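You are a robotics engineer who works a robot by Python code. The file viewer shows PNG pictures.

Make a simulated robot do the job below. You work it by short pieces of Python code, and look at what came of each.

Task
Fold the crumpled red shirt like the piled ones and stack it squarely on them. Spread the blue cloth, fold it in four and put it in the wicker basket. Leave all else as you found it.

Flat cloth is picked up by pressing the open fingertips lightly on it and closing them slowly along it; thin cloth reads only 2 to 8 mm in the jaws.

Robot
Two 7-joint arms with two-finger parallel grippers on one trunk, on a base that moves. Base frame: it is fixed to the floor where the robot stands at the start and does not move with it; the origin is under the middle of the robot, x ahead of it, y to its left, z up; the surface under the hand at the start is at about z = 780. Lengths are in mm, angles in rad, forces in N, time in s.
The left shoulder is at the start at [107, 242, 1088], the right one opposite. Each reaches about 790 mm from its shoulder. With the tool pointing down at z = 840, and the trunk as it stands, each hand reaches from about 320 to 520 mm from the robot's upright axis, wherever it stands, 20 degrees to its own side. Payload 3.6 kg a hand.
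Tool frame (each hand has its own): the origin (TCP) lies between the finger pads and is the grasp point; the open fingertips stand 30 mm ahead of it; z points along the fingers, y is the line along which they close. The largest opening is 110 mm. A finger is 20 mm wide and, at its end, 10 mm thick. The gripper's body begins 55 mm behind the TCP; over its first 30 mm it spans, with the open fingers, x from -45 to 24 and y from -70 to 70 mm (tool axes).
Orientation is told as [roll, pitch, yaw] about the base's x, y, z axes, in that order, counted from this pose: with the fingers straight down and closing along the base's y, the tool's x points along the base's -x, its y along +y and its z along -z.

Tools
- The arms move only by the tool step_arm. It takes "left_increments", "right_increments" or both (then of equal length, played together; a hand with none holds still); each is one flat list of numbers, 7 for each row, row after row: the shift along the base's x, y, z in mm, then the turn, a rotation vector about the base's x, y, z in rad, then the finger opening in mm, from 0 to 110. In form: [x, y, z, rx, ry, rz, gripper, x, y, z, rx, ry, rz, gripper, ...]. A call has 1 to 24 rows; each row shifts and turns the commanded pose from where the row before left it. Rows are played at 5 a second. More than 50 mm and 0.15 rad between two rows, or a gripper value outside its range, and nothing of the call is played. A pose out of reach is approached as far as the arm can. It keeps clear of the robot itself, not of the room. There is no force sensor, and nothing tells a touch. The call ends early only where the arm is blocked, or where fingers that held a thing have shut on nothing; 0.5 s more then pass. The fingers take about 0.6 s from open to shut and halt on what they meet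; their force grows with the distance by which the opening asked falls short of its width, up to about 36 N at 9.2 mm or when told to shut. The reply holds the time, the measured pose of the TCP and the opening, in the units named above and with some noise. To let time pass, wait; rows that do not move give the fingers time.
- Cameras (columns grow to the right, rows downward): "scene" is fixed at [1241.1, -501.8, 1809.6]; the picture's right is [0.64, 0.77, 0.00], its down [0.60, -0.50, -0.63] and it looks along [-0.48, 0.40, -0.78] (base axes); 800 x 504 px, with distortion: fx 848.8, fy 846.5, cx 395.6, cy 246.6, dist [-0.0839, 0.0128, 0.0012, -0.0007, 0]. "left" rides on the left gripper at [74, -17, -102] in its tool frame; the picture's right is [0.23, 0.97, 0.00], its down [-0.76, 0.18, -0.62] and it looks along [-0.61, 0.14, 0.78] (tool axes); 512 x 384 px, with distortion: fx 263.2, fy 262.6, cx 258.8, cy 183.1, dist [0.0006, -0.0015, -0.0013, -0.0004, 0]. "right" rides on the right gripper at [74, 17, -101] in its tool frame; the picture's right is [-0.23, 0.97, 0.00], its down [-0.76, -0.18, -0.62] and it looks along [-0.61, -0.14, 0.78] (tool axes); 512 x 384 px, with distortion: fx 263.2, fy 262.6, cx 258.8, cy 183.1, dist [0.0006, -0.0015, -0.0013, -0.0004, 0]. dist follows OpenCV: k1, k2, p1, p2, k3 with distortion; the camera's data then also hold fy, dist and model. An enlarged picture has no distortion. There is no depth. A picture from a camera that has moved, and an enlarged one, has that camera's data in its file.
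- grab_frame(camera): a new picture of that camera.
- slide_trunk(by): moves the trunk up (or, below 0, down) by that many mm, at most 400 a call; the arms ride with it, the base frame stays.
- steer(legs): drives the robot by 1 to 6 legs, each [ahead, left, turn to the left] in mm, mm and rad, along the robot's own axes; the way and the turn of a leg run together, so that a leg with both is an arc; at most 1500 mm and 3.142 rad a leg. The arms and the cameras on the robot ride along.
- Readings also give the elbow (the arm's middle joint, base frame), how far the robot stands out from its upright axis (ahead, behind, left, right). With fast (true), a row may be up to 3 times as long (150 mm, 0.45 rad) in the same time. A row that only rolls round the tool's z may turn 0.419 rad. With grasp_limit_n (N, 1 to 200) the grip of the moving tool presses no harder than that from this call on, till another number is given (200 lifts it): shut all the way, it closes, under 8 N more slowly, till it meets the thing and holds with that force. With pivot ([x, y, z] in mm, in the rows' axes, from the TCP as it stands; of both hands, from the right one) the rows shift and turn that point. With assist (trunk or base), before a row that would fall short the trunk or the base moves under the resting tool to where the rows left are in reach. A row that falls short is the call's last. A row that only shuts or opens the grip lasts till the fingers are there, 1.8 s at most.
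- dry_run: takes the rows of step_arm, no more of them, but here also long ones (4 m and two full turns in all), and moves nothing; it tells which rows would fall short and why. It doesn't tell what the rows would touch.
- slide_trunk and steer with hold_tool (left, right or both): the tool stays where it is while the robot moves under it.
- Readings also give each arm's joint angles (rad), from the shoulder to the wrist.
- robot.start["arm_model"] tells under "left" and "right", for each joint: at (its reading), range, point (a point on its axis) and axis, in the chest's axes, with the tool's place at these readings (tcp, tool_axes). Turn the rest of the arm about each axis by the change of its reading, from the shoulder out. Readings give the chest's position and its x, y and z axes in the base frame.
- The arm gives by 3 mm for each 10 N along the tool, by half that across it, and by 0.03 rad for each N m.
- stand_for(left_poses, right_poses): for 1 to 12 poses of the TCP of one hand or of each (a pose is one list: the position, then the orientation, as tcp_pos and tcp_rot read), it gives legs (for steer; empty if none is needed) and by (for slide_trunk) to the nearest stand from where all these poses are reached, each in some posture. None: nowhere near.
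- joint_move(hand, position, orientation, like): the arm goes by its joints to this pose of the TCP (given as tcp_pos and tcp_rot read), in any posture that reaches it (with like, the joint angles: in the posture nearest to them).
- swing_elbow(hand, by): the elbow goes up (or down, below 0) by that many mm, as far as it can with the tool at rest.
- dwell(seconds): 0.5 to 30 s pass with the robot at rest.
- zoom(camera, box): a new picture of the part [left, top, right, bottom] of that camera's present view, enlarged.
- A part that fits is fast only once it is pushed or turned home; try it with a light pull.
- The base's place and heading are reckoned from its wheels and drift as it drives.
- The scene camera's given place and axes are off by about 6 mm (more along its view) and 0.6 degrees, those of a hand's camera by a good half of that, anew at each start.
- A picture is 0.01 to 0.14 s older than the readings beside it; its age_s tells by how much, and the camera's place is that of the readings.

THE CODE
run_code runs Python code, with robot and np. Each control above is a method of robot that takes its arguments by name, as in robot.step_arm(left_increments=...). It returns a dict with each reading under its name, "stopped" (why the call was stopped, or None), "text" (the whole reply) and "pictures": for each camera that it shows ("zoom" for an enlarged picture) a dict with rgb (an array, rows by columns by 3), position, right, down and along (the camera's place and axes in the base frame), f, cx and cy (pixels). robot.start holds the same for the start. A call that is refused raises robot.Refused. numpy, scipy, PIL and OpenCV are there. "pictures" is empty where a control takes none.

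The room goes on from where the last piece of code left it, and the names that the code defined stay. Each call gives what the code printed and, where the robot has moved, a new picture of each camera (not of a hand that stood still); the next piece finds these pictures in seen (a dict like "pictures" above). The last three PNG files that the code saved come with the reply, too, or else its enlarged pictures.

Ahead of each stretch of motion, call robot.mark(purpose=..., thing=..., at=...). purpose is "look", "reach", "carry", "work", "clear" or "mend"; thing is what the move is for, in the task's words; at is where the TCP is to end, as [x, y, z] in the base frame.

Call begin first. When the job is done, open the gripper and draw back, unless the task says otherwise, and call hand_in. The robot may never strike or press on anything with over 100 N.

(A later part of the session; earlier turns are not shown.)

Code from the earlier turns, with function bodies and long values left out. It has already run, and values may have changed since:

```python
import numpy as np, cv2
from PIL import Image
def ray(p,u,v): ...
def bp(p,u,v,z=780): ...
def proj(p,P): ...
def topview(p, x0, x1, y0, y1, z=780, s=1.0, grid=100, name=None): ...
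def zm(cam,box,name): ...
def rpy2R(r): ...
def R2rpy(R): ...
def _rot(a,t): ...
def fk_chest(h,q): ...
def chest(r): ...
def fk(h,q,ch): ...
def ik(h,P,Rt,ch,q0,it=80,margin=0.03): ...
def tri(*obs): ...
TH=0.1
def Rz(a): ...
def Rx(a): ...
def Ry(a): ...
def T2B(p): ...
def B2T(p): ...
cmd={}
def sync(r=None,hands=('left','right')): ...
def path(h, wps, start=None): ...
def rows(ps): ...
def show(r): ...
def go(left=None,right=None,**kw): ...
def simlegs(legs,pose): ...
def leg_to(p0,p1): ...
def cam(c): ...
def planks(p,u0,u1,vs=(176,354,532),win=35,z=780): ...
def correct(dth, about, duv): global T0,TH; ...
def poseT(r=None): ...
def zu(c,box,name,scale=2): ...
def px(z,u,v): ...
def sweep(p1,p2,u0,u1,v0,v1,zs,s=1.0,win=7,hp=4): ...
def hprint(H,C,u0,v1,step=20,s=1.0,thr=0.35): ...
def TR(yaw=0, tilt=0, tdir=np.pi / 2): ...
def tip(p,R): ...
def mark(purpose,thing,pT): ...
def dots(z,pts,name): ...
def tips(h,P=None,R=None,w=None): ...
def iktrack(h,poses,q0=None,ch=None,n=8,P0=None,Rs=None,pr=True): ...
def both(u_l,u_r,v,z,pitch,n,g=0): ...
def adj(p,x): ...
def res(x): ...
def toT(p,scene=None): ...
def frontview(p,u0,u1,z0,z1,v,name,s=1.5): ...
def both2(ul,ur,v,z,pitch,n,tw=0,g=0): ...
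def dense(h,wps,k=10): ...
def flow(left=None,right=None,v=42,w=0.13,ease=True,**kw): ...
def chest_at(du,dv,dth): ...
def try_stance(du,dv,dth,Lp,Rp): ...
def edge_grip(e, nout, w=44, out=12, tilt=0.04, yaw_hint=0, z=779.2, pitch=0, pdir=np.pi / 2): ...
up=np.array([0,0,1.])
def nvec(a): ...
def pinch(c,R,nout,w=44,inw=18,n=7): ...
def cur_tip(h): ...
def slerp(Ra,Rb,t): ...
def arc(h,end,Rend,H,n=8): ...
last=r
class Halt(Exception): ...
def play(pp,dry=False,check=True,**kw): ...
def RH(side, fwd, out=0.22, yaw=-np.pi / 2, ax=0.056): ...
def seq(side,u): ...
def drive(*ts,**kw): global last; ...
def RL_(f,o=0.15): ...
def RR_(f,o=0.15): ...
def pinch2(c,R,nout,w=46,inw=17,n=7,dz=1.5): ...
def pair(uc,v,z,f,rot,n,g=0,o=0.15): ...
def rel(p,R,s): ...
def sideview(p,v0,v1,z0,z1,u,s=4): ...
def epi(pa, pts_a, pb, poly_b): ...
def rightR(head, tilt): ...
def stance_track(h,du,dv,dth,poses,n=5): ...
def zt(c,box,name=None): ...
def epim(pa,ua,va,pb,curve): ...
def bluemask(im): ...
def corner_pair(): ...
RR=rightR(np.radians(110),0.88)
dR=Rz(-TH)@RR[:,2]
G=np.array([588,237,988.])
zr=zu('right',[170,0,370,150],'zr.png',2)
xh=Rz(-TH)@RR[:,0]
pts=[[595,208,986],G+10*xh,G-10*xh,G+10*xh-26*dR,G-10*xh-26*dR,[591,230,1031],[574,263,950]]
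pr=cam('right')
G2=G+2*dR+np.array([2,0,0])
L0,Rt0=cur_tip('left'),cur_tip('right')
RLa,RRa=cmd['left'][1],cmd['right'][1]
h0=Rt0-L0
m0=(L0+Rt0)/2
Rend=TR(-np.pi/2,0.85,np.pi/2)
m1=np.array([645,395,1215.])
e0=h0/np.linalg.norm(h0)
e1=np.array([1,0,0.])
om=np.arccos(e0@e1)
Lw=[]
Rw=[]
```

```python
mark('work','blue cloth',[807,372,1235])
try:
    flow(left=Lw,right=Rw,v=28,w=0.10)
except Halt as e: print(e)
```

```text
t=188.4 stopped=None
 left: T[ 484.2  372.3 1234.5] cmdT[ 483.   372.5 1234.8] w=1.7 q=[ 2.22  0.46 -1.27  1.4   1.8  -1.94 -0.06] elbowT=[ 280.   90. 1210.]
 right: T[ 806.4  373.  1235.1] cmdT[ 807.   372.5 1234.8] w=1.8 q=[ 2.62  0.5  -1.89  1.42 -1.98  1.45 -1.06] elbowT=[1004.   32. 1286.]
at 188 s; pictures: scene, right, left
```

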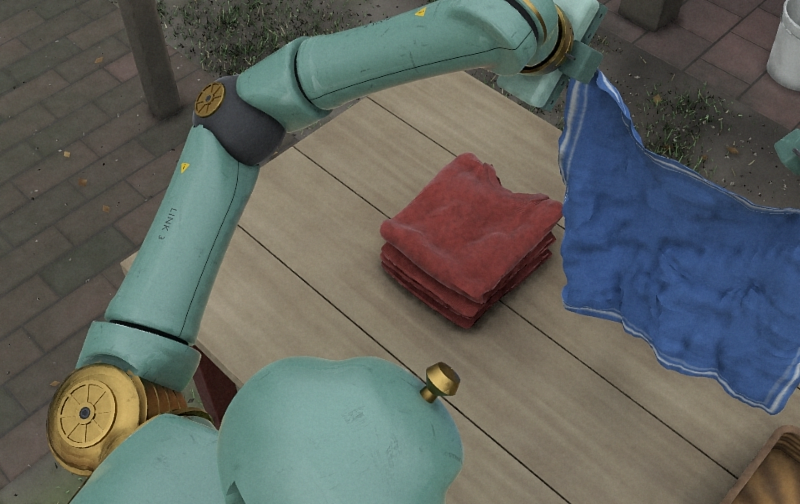

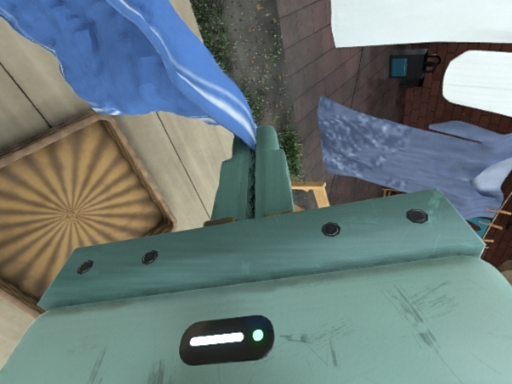

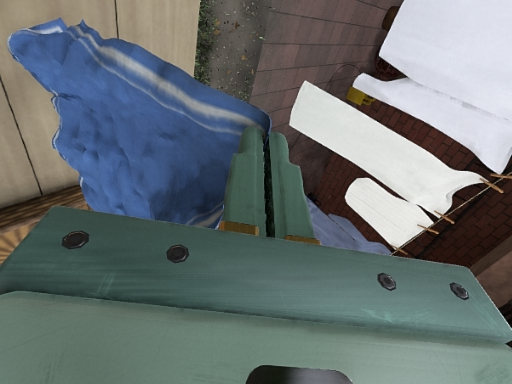

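```python
ps=cam('scene'); pl=cam('left'); pr=cam('right')
frontview(ps,400,900,780,1300,395,'fv.png',s=1.5);
zl=zu('left',[0,0,320,240],'zl.png',2)
zr=zu('right',[0,0,320,240],'zr.png',2)
```

```text
at 190 s; pictures: fv.png, zl.png, zr.png
```

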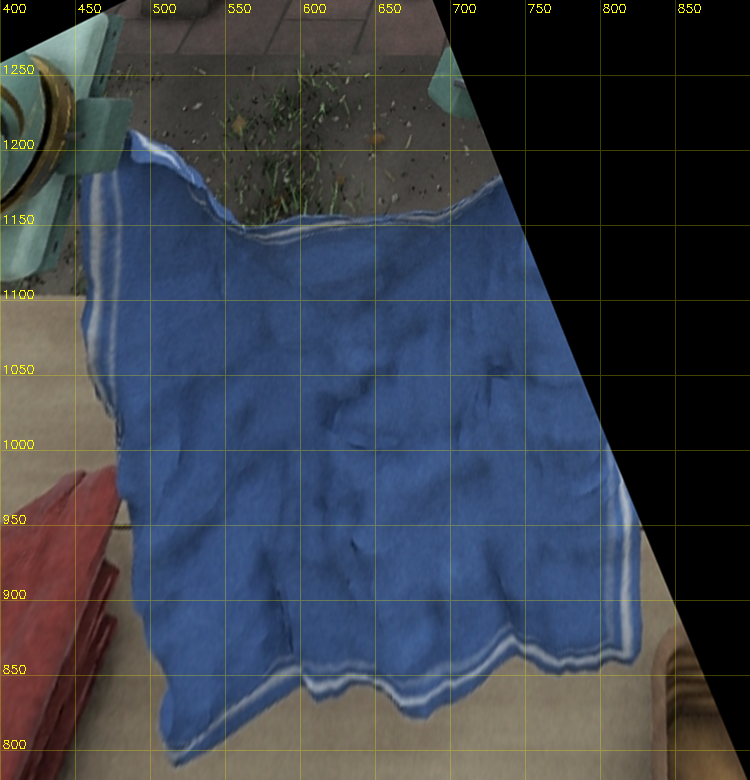

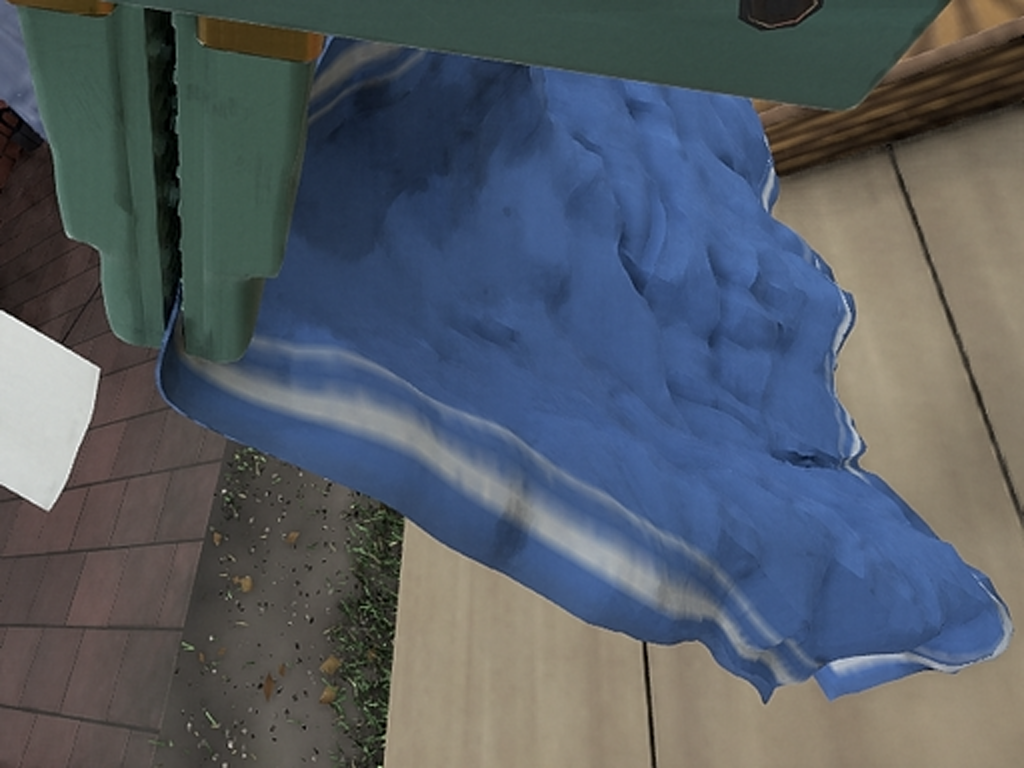

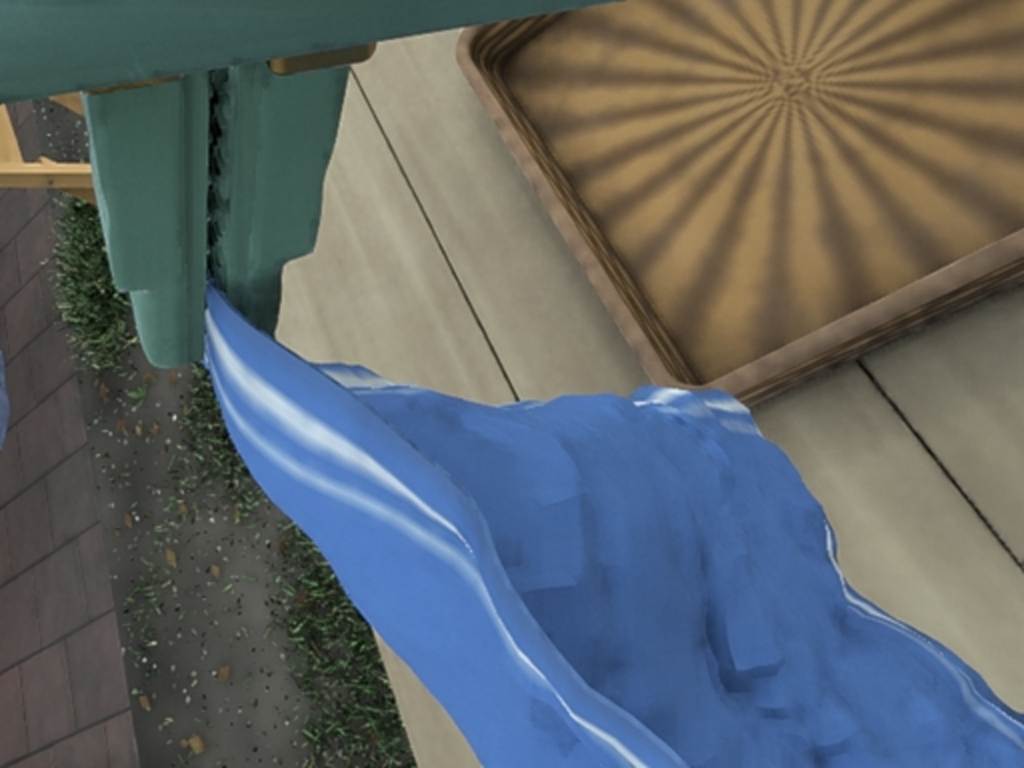

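```python
def two(ul,ur,v,z,pitch,g=0,n=1):
    R=TR(-np.pi/2,pitch); return (n,tip([ul,v,z],R),R,g),(n,tip([ur,v,z],R),R,g)
W=[two(477,811,450,1200,0.85),two(475,812,478,1170,0.85),two(474,812,445,1128,0.83),two(474,812,290,985,0.75),two(474,812,135,842,0.62),two(474,812,72,794,0.55)]
Lw=[w[0] for w in W]; Rw=[w[1] for w in W]
iktrack('left',[(w[1],w[2]) for w in Lw]); iktrack('right',[(w[1],w[2]) for w in Rw])
d=flow(left=Lw,right=Rw,v=30,dry=True)
print(bp(ps,775,413,870), bp(ps,565,306,870))
```

```text
left [ 477.  427. 1220.] err [0.23 0.  ] q [ 2.16  0.38 -1.24  1.17  1.65 -1.8  -0.28] elbow [ 305.  106. 1195.]
left [ 475.  455. 1190.] err [0.08 0.  ] q [ 2.1   0.35 -1.25  1.09  1.57 -1.7  -0.36] elbow [ 314.  114. 1179.]
left [ 474.  423. 1148.] err [0.04 0.  ] q [ 2.04  0.47 -1.29  1.37  1.58 -1.74 -0.18] elbow [ 277.  107. 1158.]
left [ 474.  270. 1007.] err [0.01 0.  ] q [ 1.9   0.78 -1.45  2.18  1.58 -1.88  0.41] elbow [ 196.   67. 1110.]
left [474. 118. 866.] err [34.51  0.05] q [ 2.33  0.41 -2.41  2.48  1.21 -1.37  1.08] elbow [ 287.   92. 1212.]
left [474.  56. 820.] err [55.58  0.07] q [ 2.2   0.12 -2.54  2.48  1.11 -1.39  1.45] elbow [ 375.  124. 1182.]
right [ 811.  427. 1220.] err [0.19 0.  ] q [ 2.5   0.42 -1.89  1.18 -1.96  1.37 -1.17] elbow [ 978.   62. 1267.]
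right [ 812.  455. 1190.] err [0.06 0.  ] q [ 2.42  0.38 -1.89  1.1  -1.97  1.3  -1.17] elbow [ 969.   79. 1248.]
right [ 812.  423. 1148.] err [0.04 0.  ] q [ 2.43  0.5  -1.92  1.39 -2.05  1.29 -0.97] elbow [1002.   67. 1243.]
right [ 812.  270. 1007.] err [0.01 0.  ] q [ 2.43  0.75 -2.06  2.19 -2.42  1.39 -0.41] elbow [1073.   35. 1216.]
right [812. 118. 866.] err [39.15  0.06] q [ 2.4   0.41 -2.5   2.48 -2.7   1.26  0.36] elbow [ 986.   83. 1228.]
right [812.  56. 820.] err [60.24  0.09] q [ 2.19  0.22 -2.54  2.48 -2.83  1.39  0.56] elbow [ 928.  122. 1177.]
left rows 23 max step 29.6 0.026
right rows 23 max step 29.6 0.026
DRY: left hand would fall short: row 18, 19, 20, 21, 22, 23 (row 18: joint 4 at its end (1 is at the shoulder); short by 21.0 mm and 0.017 rad; the last pose is in reach with the trunk moved by 100.0 mm; with assist the robot looks for a place from which the rows are in reach)
right hand would fall short: row 18, 19, 20, 21, 22, 23 (row 18: joint 4 at its end (1 is at the shoulder); short by 28.0 mm and 0.017 rad; the last pose is in reach with the trunk moved by 100.0 mm; with assist the robot looks for a place from which the rows are in reach)
[822.67772668 402.69632178 870.        ] [538.94127465 349.51126167 870.        ]
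at 190 s; pictures: scene
```

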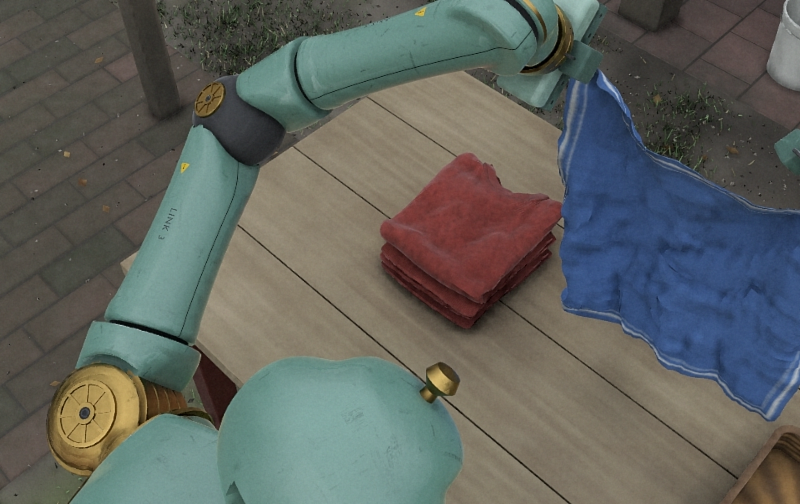

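```python
ch=chest(last)
def reach_ok(h,u,v,z,R,q0,ch=ch):
    q,e,a=ik(h,tip([u,v,z],R),R,ch,np.array(q0)); return e<1.5 and a<0.01,q
qn={'left':[1.9,0.78,-1.45,2.18,1.58,-1.88,0.41],'right':[2.43,0.75,-2.06,2.19,-2.42,1.39,-0.41]}
for pitch in (-0.1,0,0.1,0.2,0.3,0.4,0.5):
    R=TR(-np.pi/2,pitch); s=f'{pitch}'
    for h,u in (('left',474),('right',812)):
        for z in (785,830):
            ok,q0=reach_ok(h,u,250,z,R,qn[h]); res=[]
            for step in (-5,5):
                v=250;q=q0
                while True:
                    ok,q1=reach_ok(h,u,v+step,z,R,q)
                    if not ok: break
                    v+=step;q=q1
                res.append(v)
            s+=f' | {h} z{z} {res}'
    print(s)
```

```text
-0.1 | left z785 [25, 395] | left z830 [40, 400] | right z785 [30, 395] | right z830 [45, 400]
0 | left z785 [50, 415] | left z830 [60, 420] | right z785 [55, 420] | right z830 [65, 425]
0.1 | left z785 [70, 440] | left z830 [80, 445] | right z785 [75, 440] | right z830 [85, 445]
0.2 | left z785 [90, 460] | left z830 [105, 465] | right z785 [95, 460] | right z830 [110, 465]
0.3 | left z785 [110, 480] | left z830 [125, 485] | right z785 [115, 485] | right z830 [130, 490]
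0.4 | left z785 [125, 500] | left z830 [145, 505] | right z785 [130, 500] | right z830 [145, 510]
0.5 | left z785 [140, 520] | left z830 [160, 525] | right z785 [145, 520] | right z830 [165, 525]
at 190 s; pictures: none, as the robot has not moved
```

```python
W=[two(477,811,450,1200,0.85),two(475,812,478,1170,0.85),two(474,812,448,1128,0.8),two(474,812,292,983,0.55),two(474,812,140,838,0.22),two(474,812,100,803,0.13),two(474,812,80,789,0.09)]
Lw=[w[0] for w in W]; Rw=[w[1] for w in W]
mark('work','blue cloth',[812,78,819])
try:
    flow(left=Lw,right=Rw,v=29)
except Halt as e: print(e)
```

```text
t=195.3 stopped=None
 left: T[474.1  77.7 818.7] cmdT[474.   77.3 818.9] w=1.7 q=[ 1.61  0.82 -1.7   2.44  1.75 -1.82  0.64] elbowT=[ 186.   52. 1037.]
 right: T[811.7  77.2 819.8] cmdT[812.   77.3 818.9] w=1.8 q=[ 2.06  0.75 -2.18  2.46 -2.31  1.4  -0.22] elbowT=[1074.   66. 1130.]
at 195 s; pictures: scene, right, left
```

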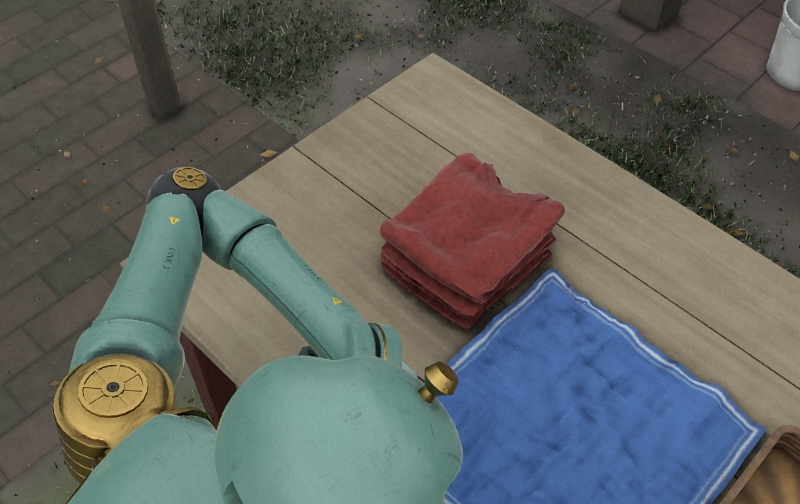

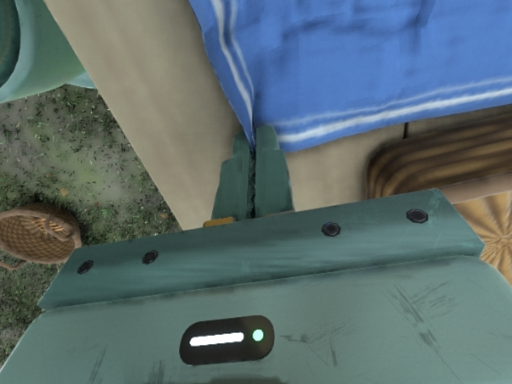

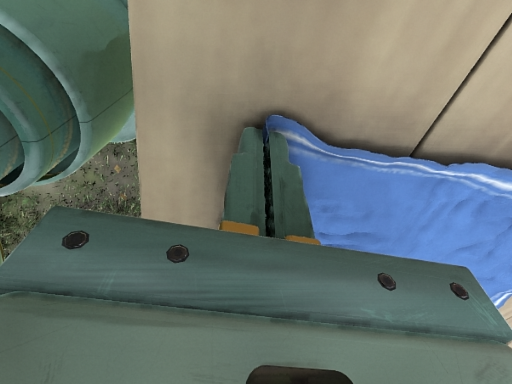

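```python
ps=cam('scene'); pl=cam('left'); pr=cam('right')
zs=zu('scene',[430,250,800,504],'zs.png',1)
topview(zs,400,900,0,500,z=782,s=1.8,grid=50,name='tv.png');
a=topview(pl,380,700,0,450,z=782,s=1.6,grid=50); b=topview(pr,680,1000,0,450,z=782,s=1.6,grid=50)
Image.fromarray(np.hstack([a,b])).save('tv2.png')
```

```text
at 195 s; pictures: zs.png, tv.png, tv2.png
```

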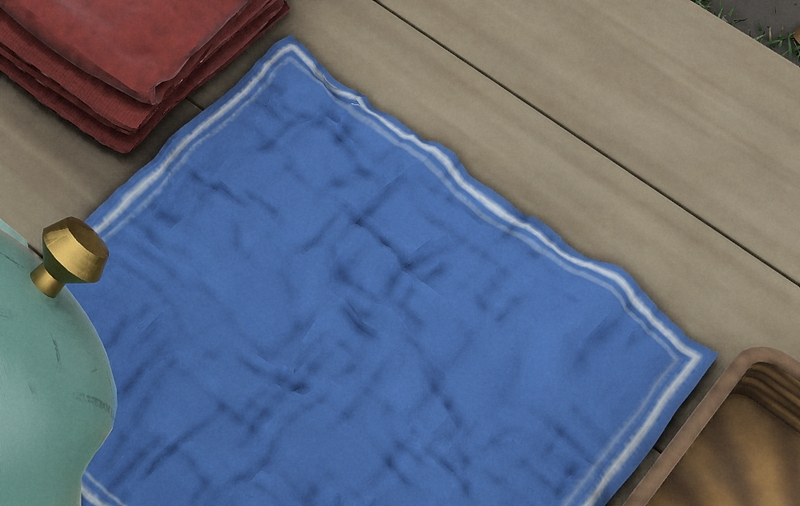

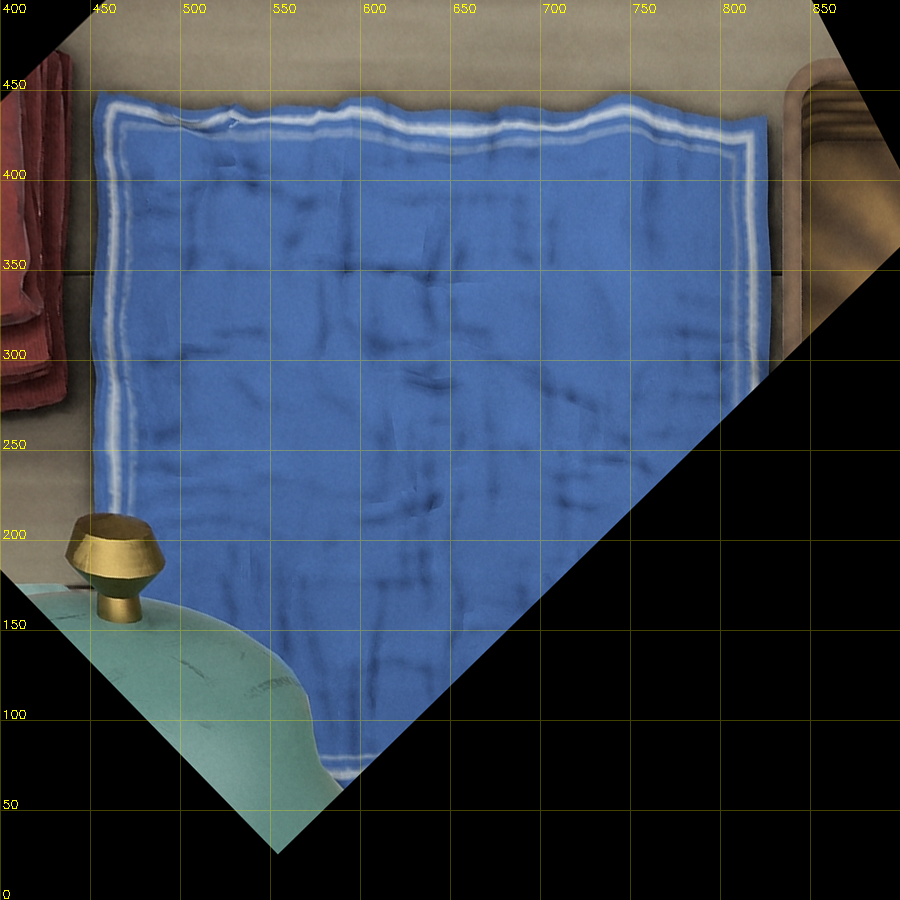

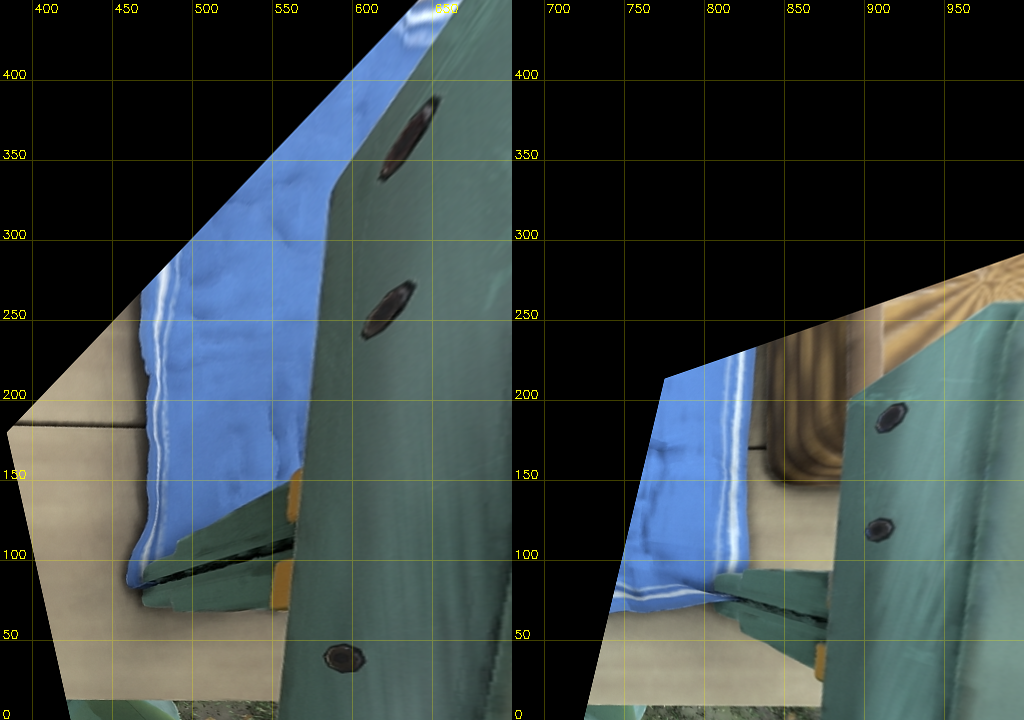

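```python
W=[two(474,812,62,787,0.0,0,2),two(474,812,60,789,-0.02,24,2),two(474,812,33,791,-0.1,24,3),two(474,812,45,815,-0.1,34,1),two(474,812,75,850,-0.06,44,1),two(474,812,100,870,-0.04,44,1)]
Lw=[w[0] for w in W]; Rw=[w[1] for w in W]
mark('clear','blue cloth',[812,100,900])
try:
    go(left=Lw,right=Rw)
except Halt as e: print(e)
pl=cam('left'); pr=cam('right')
a=topview(pl,380,700,0,450,z=782,s=1.6,grid=50); b=topview(pr,640,960,0,450,z=782,s=1.6,grid=50)
Image.fromarray(np.hstack([a,b])).save('tv2.png')
```

```text
t=197.8 stopped=None
 left: T[474.3 101.9 899.9] cmdT[474.  101.2 900. ] w=44.2 q=[ 1.86  0.81 -1.61  2.31  2.23 -1.87  0.53] elbowT=[ 188.   61. 1097.]
 right: T[811.4 100.9 901. ] cmdT[812.  101.2 900. ] w=44.2 q=[ 2.25  0.79 -2.04  2.33 -1.84  1.51 -0.58] elbowT=[1081.   47. 1176.]
at 198 s; pictures: scene, right, left, tv2.png
```

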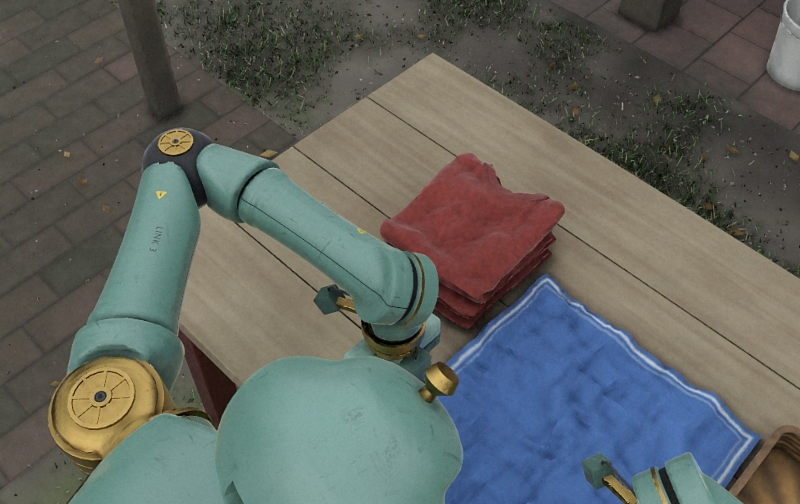

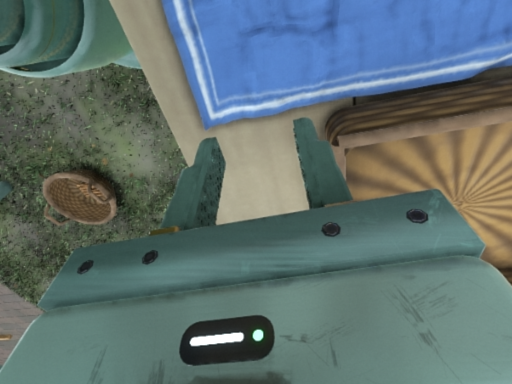

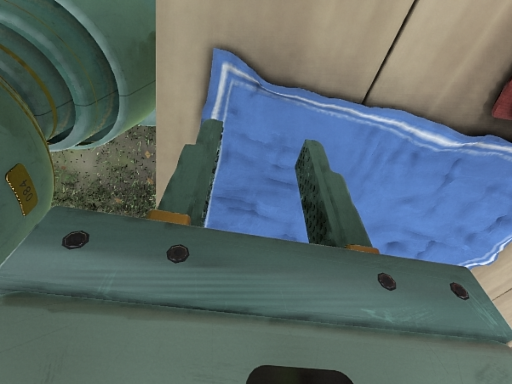

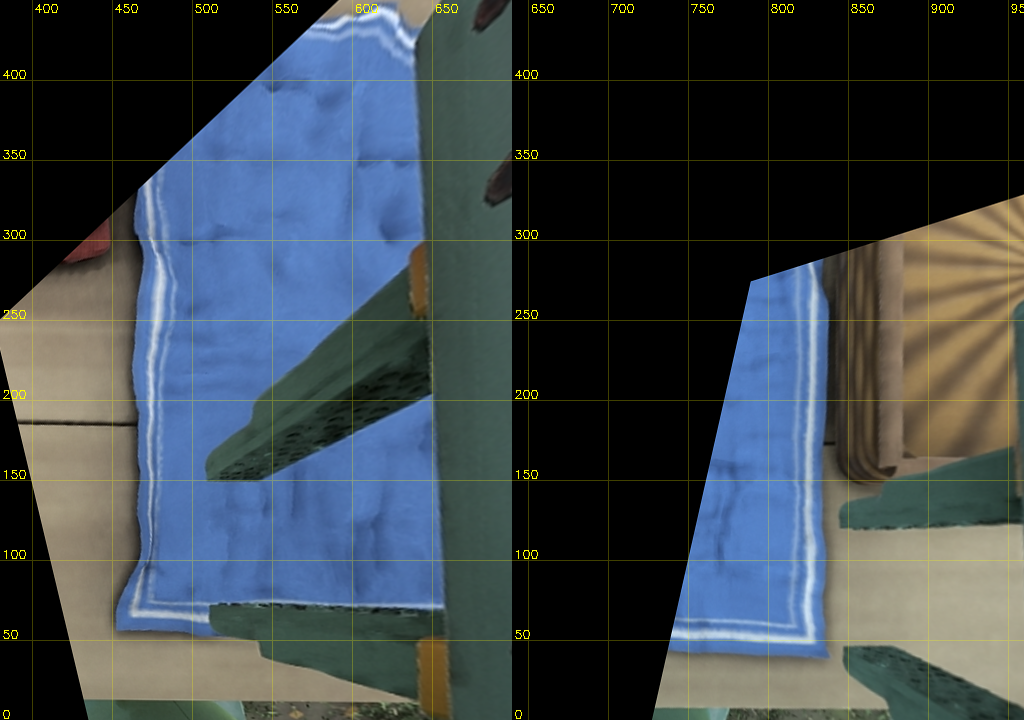

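```python
r=robot.dwell(seconds=1.0)
zs=zu('scene',[430,250,800,504],'zs.png',1)
topview(zs,400,900,150,500,z=783,s=1.8,grid=50,name='tv.png');
print(planks(cam('scene'),480,800,vs=(523,)))
z1=zu('scene',[515,255,615,325],'z1.png',1); z2=zu('scene',[690,385,790,455],'z2.png',1)
Image.fromarray(np.hstack([z1['rgb'],z2['rgb']])).save('z12.png')
topview(zs,400,900,150,500,z=783,s=1.8,grid=50,name='tv.png');
```

```text
{523: (638, np.float64(523.3), np.float64(-0.0008), 52, np.float64(485.0), np.float64(791.0))}
at 199 s; pictures: scene, z2.png, z12.png, tv.png
```

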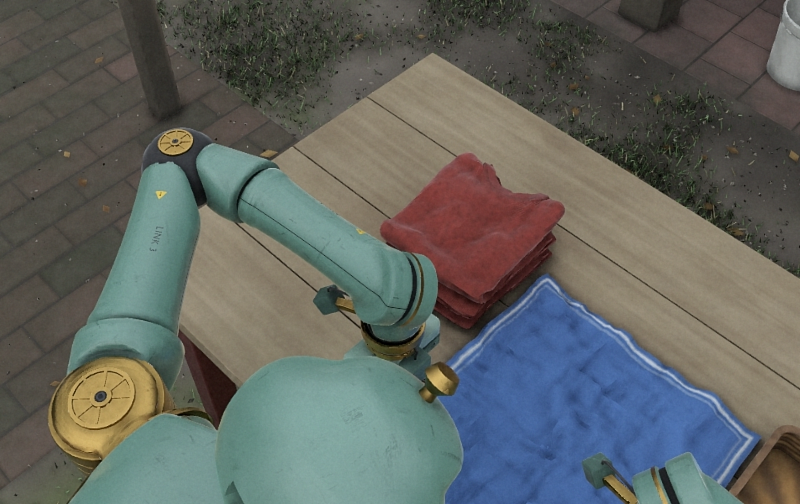

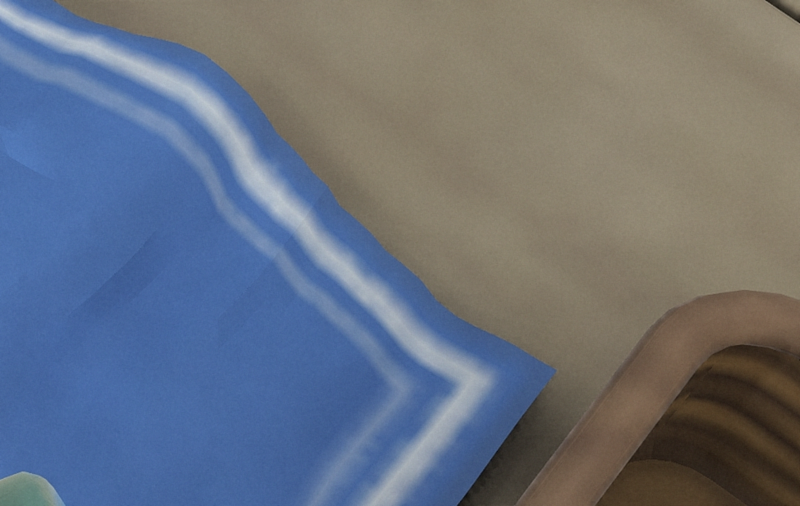

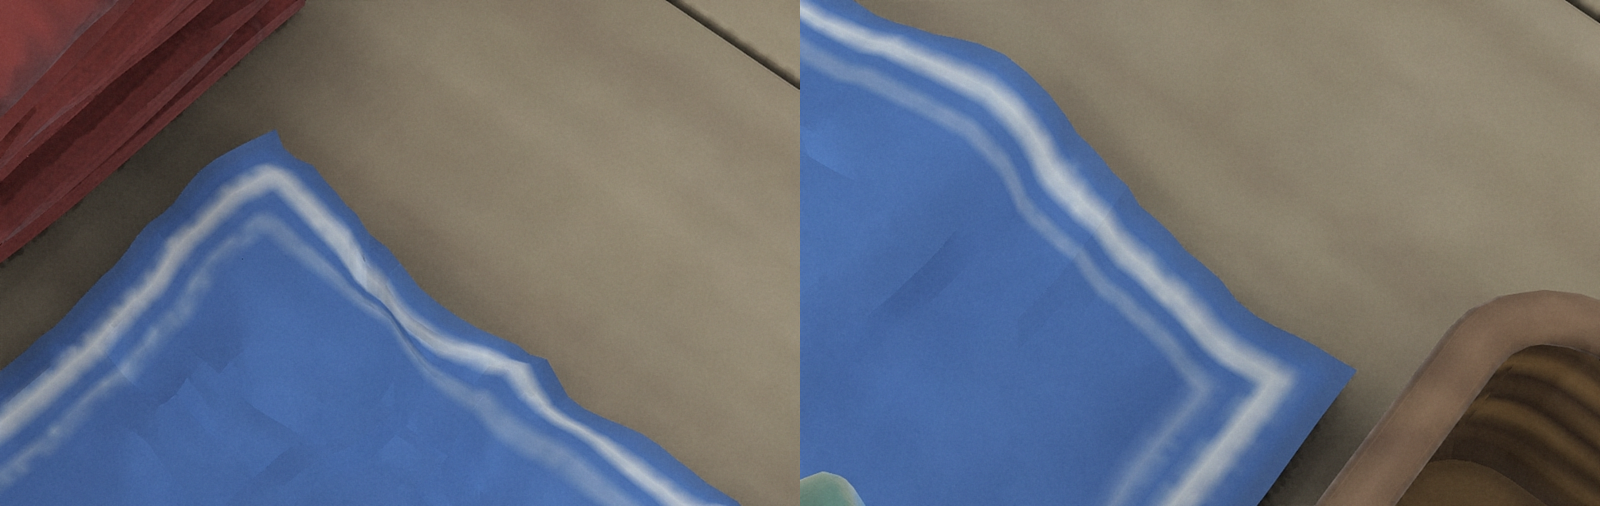

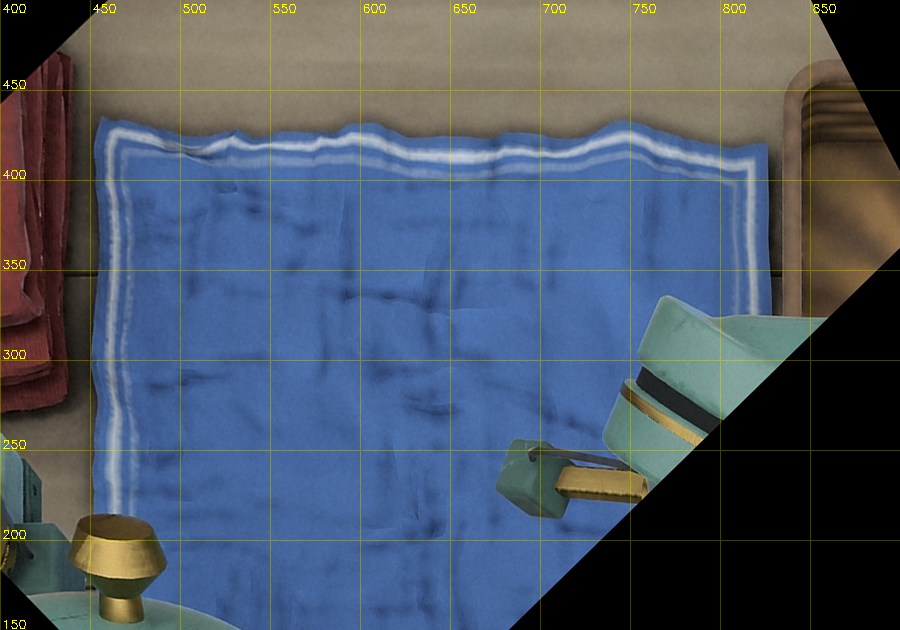

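```python
Rf=TR(-np.pi/2,-0.02)
def tw2(pl_,pr_,pitch,g,n=1):
    R=TR(-np.pi/2,pitch); return (n,tip(pl_,R),R,g),(n,tip(pr_,R),R,g)
W=[tw2([477,300,870],[808,295,870],-0.03,44),tw2([478,395,850],[807,390,850],-0.02,44),tw2([478,410,822],[807,404,822],-0.02,44)]
Lw=[w[0] for w in W]; Rw=[w[1] for w in W]
e=tw2([478,414,779],[807,406,779],-0.02,44)
d=flow(left=Lw+[e[0]],right=Rw+[e[1]],dry=True)
if 'every row' in d['text']:
    mark('reach','blue cloth',[807,404,810])
    flow(left=Lw,right=Rw)
    pl=cam('left'); pr=cam('right')
    a=topview(pl,400,600,320,540,z=783,s=2.5,grid=50); b=topview(pr,720,920,320,540,z=783,s=2.5,grid=50)
    Image.fromarray(np.hstack([a,b])).save('tv2.png')
```

```text
left rows 11 max step 37.9 0.004
right rows 11 max step 37.8 0.004
DRY: left hand would fall short: row 11 (row 11: the arm is stretched; short by 7.0 mm and 0.0 rad; the last pose is in reach with the trunk moved by -100.0 mm; with assist the robot looks for a place from which the rows are in reach)
at 199 s; pictures: scene
```

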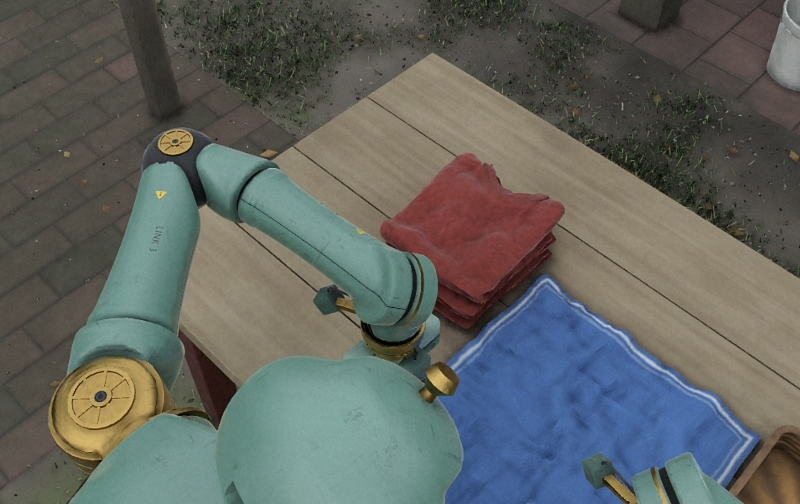

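```python
W=[tw2([477,300,870],[808,295,870],-0.03,44),tw2([478,385,850],[807,383,850],-0.02,44),tw2([478,398,826],[807,396,826],-0.02,44)]
Lw=[w[0] for w in W]; Rw=[w[1] for w in W]
mark('reach','blue cloth',[807,404,810])
try: flow(left=Lw,right=Rw)
except Halt as e: print(e)
pl=cam('left'); pr=cam('right')
a=topview(pl,400,600,320,560,z=783,s=2.5,grid=50); b=topview(pr,720,920,320,560,z=783,s=2.5,grid=50)
Image.fromarray(np.hstack([a,b])).save('tv2.png')
```

```text
t=201.1 stopped=None
 left: T[477.9 398.7 854.9] cmdT[478.  398.6 856. ] w=44.2 q=[ 1.7   0.18 -1.42  0.69  2.03 -1.92 -0.45] elbowT=[ 365.  135. 1054.]
 right: T[806.4 396.9 856. ] cmdT[807.  396.6 856. ] w=44.2 q=[ 1.91  0.19 -2.05  0.73 -1.64  1.62 -1.59] elbowT=[ 911.  137. 1102.]
at 201 s; pictures: scene, right, left, tv2.png
```

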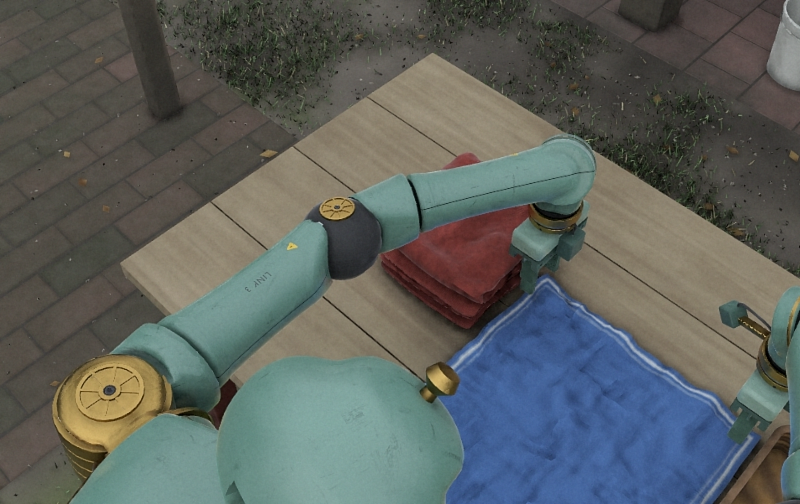

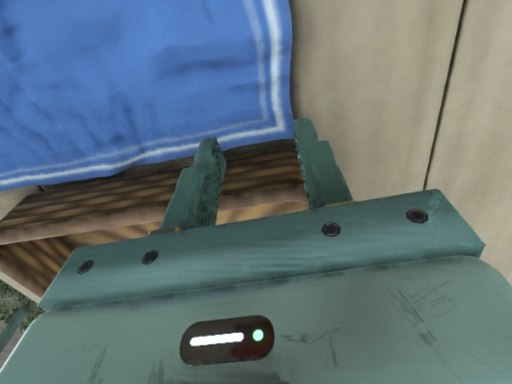

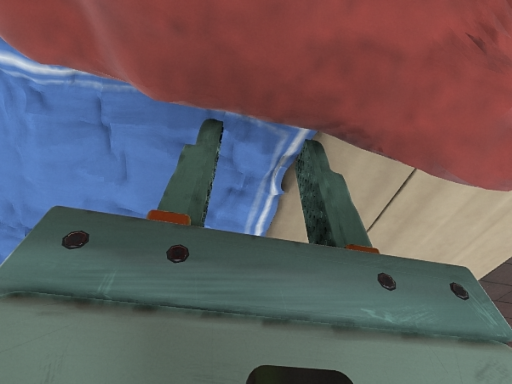

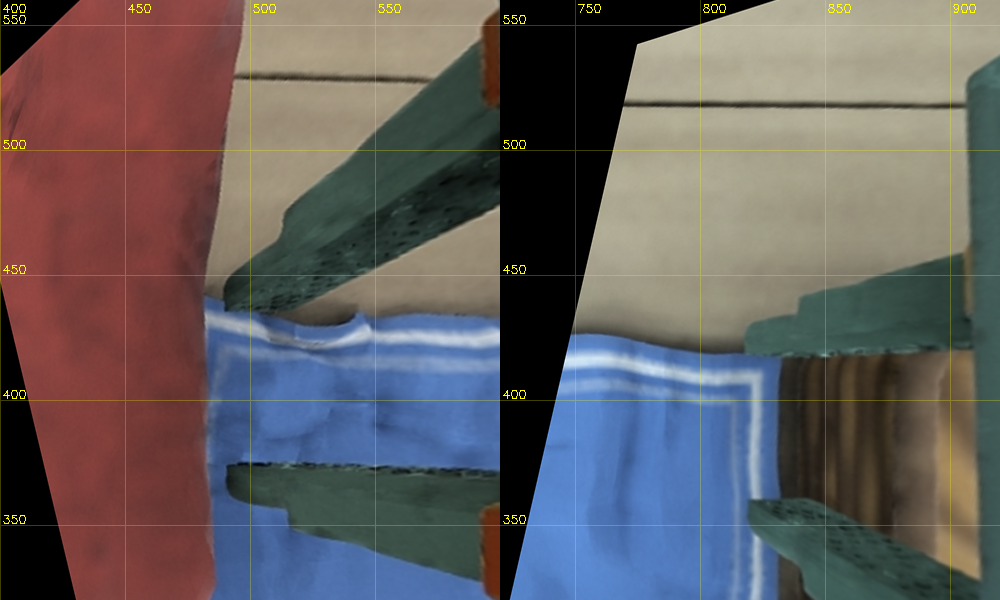

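```python
def tipcorners(h):
    P=np.array(last[h+'_tcp_pos']); R=rpy2R(last[h+'_tcp_rot']); w=last[h+'_gripper_width']
    return [B2T(P+R@[x,s*y,30]) for s in (-1,1) for x in (-8,8) for y in (w/2,w/2+9)]
z1=zu('scene',[495,230,605,310],'z1.png',1); dots(z1,tipcorners('left'),'z1.png')
z2=zu('scene',[690,380,800,460],'z2.png',1); dots(z2,tipcorners('right'),'z2.png')
zl=zu('left',[170,80,370,230],'zl.png',2); dots(zl,tipcorners('left'),'zl.png')
print(np.round(tipcorners('left')))
```

```text
[[486. 376. 825.]
 [486. 367. 826.]
 [470. 376. 825.]
 [470. 367. 826.]
 [486. 420. 824.]
 [486. 429. 824.]
 [470. 420. 824.]
 [470. 429. 824.]]
at 201 s; pictures: z1.png, z2.png, zl.png
```

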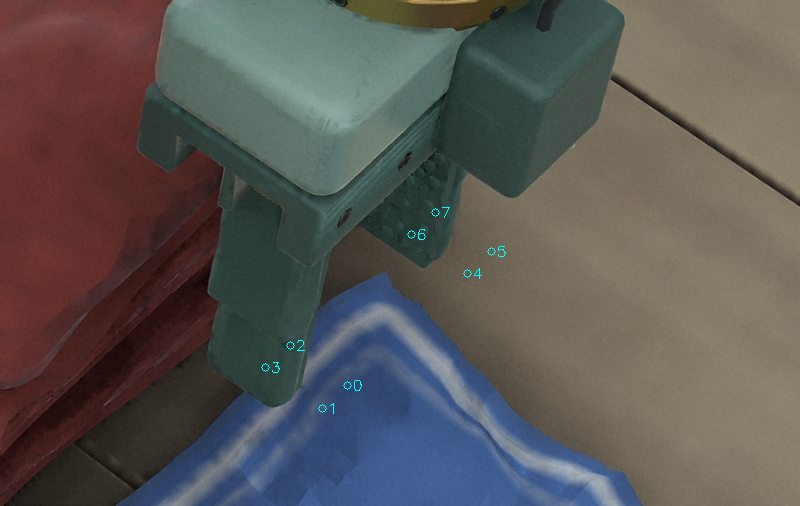

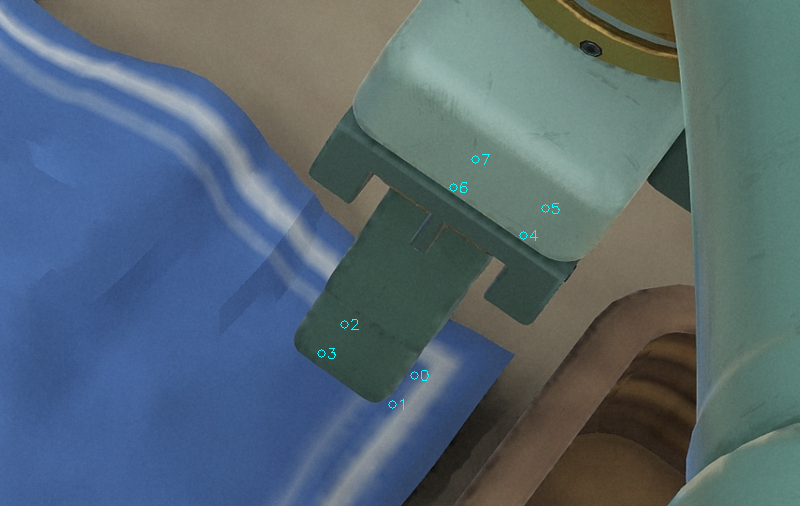

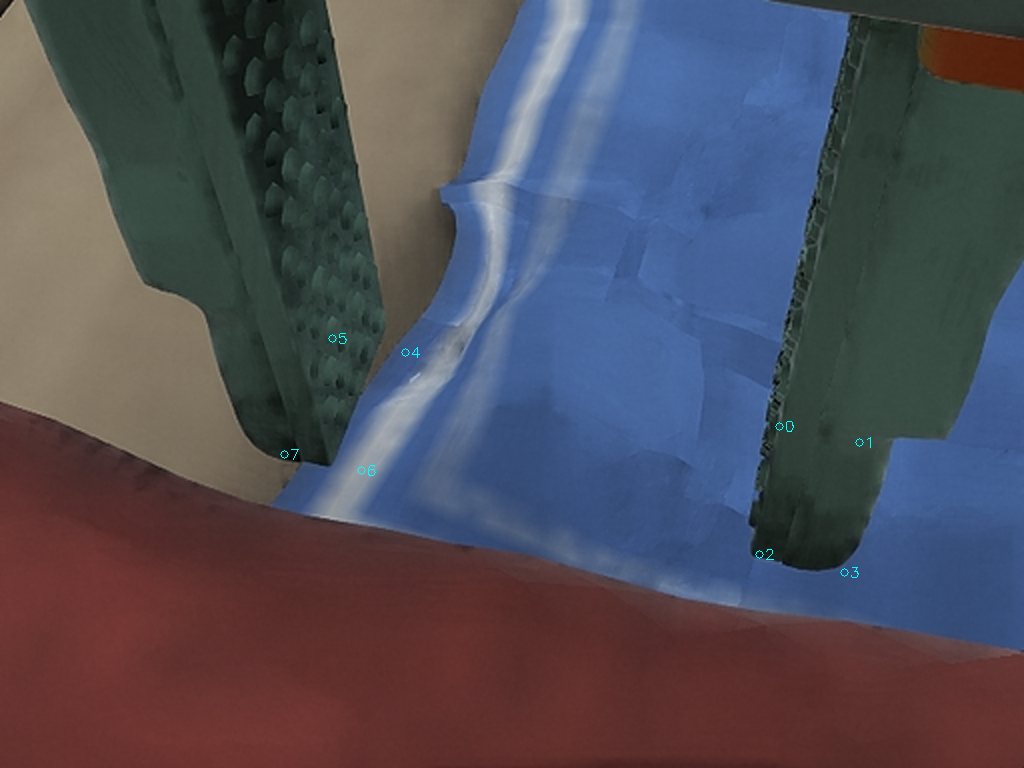

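```python
Rl=TR(-np.pi/2,0.02); Rr=TR(-np.pi/2,-0.012)
cl=np.array([484,414,779.6]); cr=np.array([811,408,779.2])
Lw=pinch(cl,Rl,np.pi/2,w=46,inw=18); Rw=pinch(cr,Rr,np.pi/2,w=46,inw=18)
try: go(left=Lw,right=Rw)
except Halt as e: print(e)
```

```text
t=203.5 stopped=None
 left: T[483.6 396.  809.1] cmdT[484.  395.4 809. ] w=2.2 q=[ 1.62  0.2  -1.43  0.74  1.9  -1.78 -0.48] elbowT=[ 361.  131. 1029.]
 right: T[810.5 390.5 810.9] cmdT[811.  390.4 808.6] w=8.0 q=[ 1.83  0.22 -2.04  0.78 -1.66  1.51 -1.52] elbowT=[ 919.  136. 1079.]
at 204 s; pictures: scene, right, left
```

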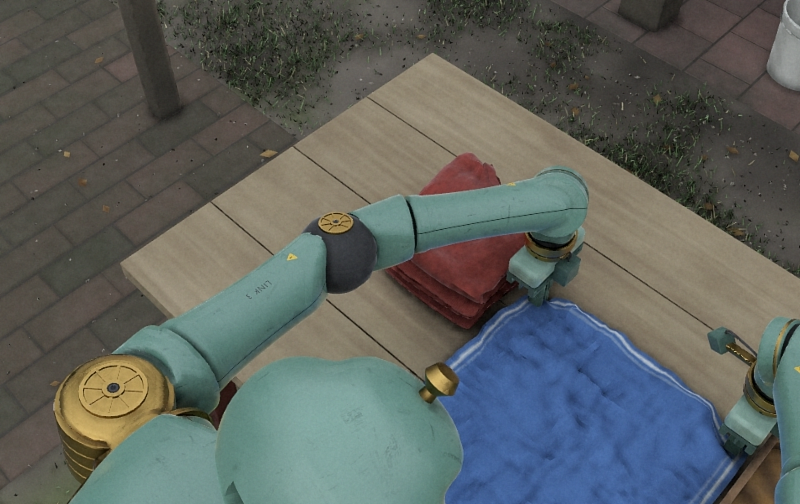

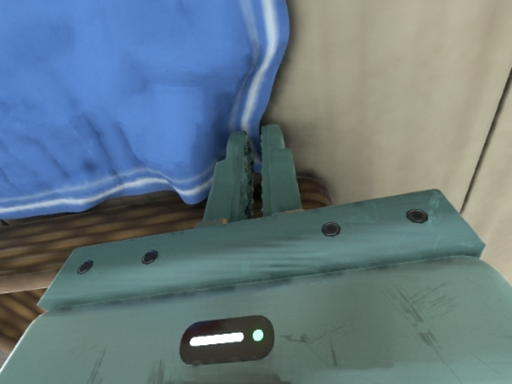

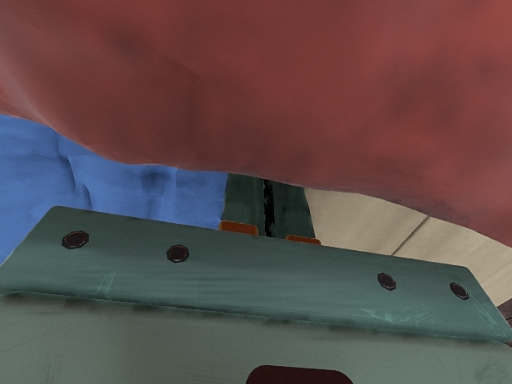

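```python
r=robot.dwell(seconds=0.5); print(r['right_gripper_width'],r['left_gripper_width'],B2T(r['right_tcp_pos']))
zr=zu('right',[170,80,330,220],'zr.png',2)
z1=zu('scene',[490,255,600,335],'z1.png',1)
z2=zu('scene',[680,395,790,475],'z2.png',1)
```

```text
8.0 2.2 [810.51375413 390.5808719  810.9       ]
at 204 s; pictures: scene, zr.png, z1.png, z2.png
```

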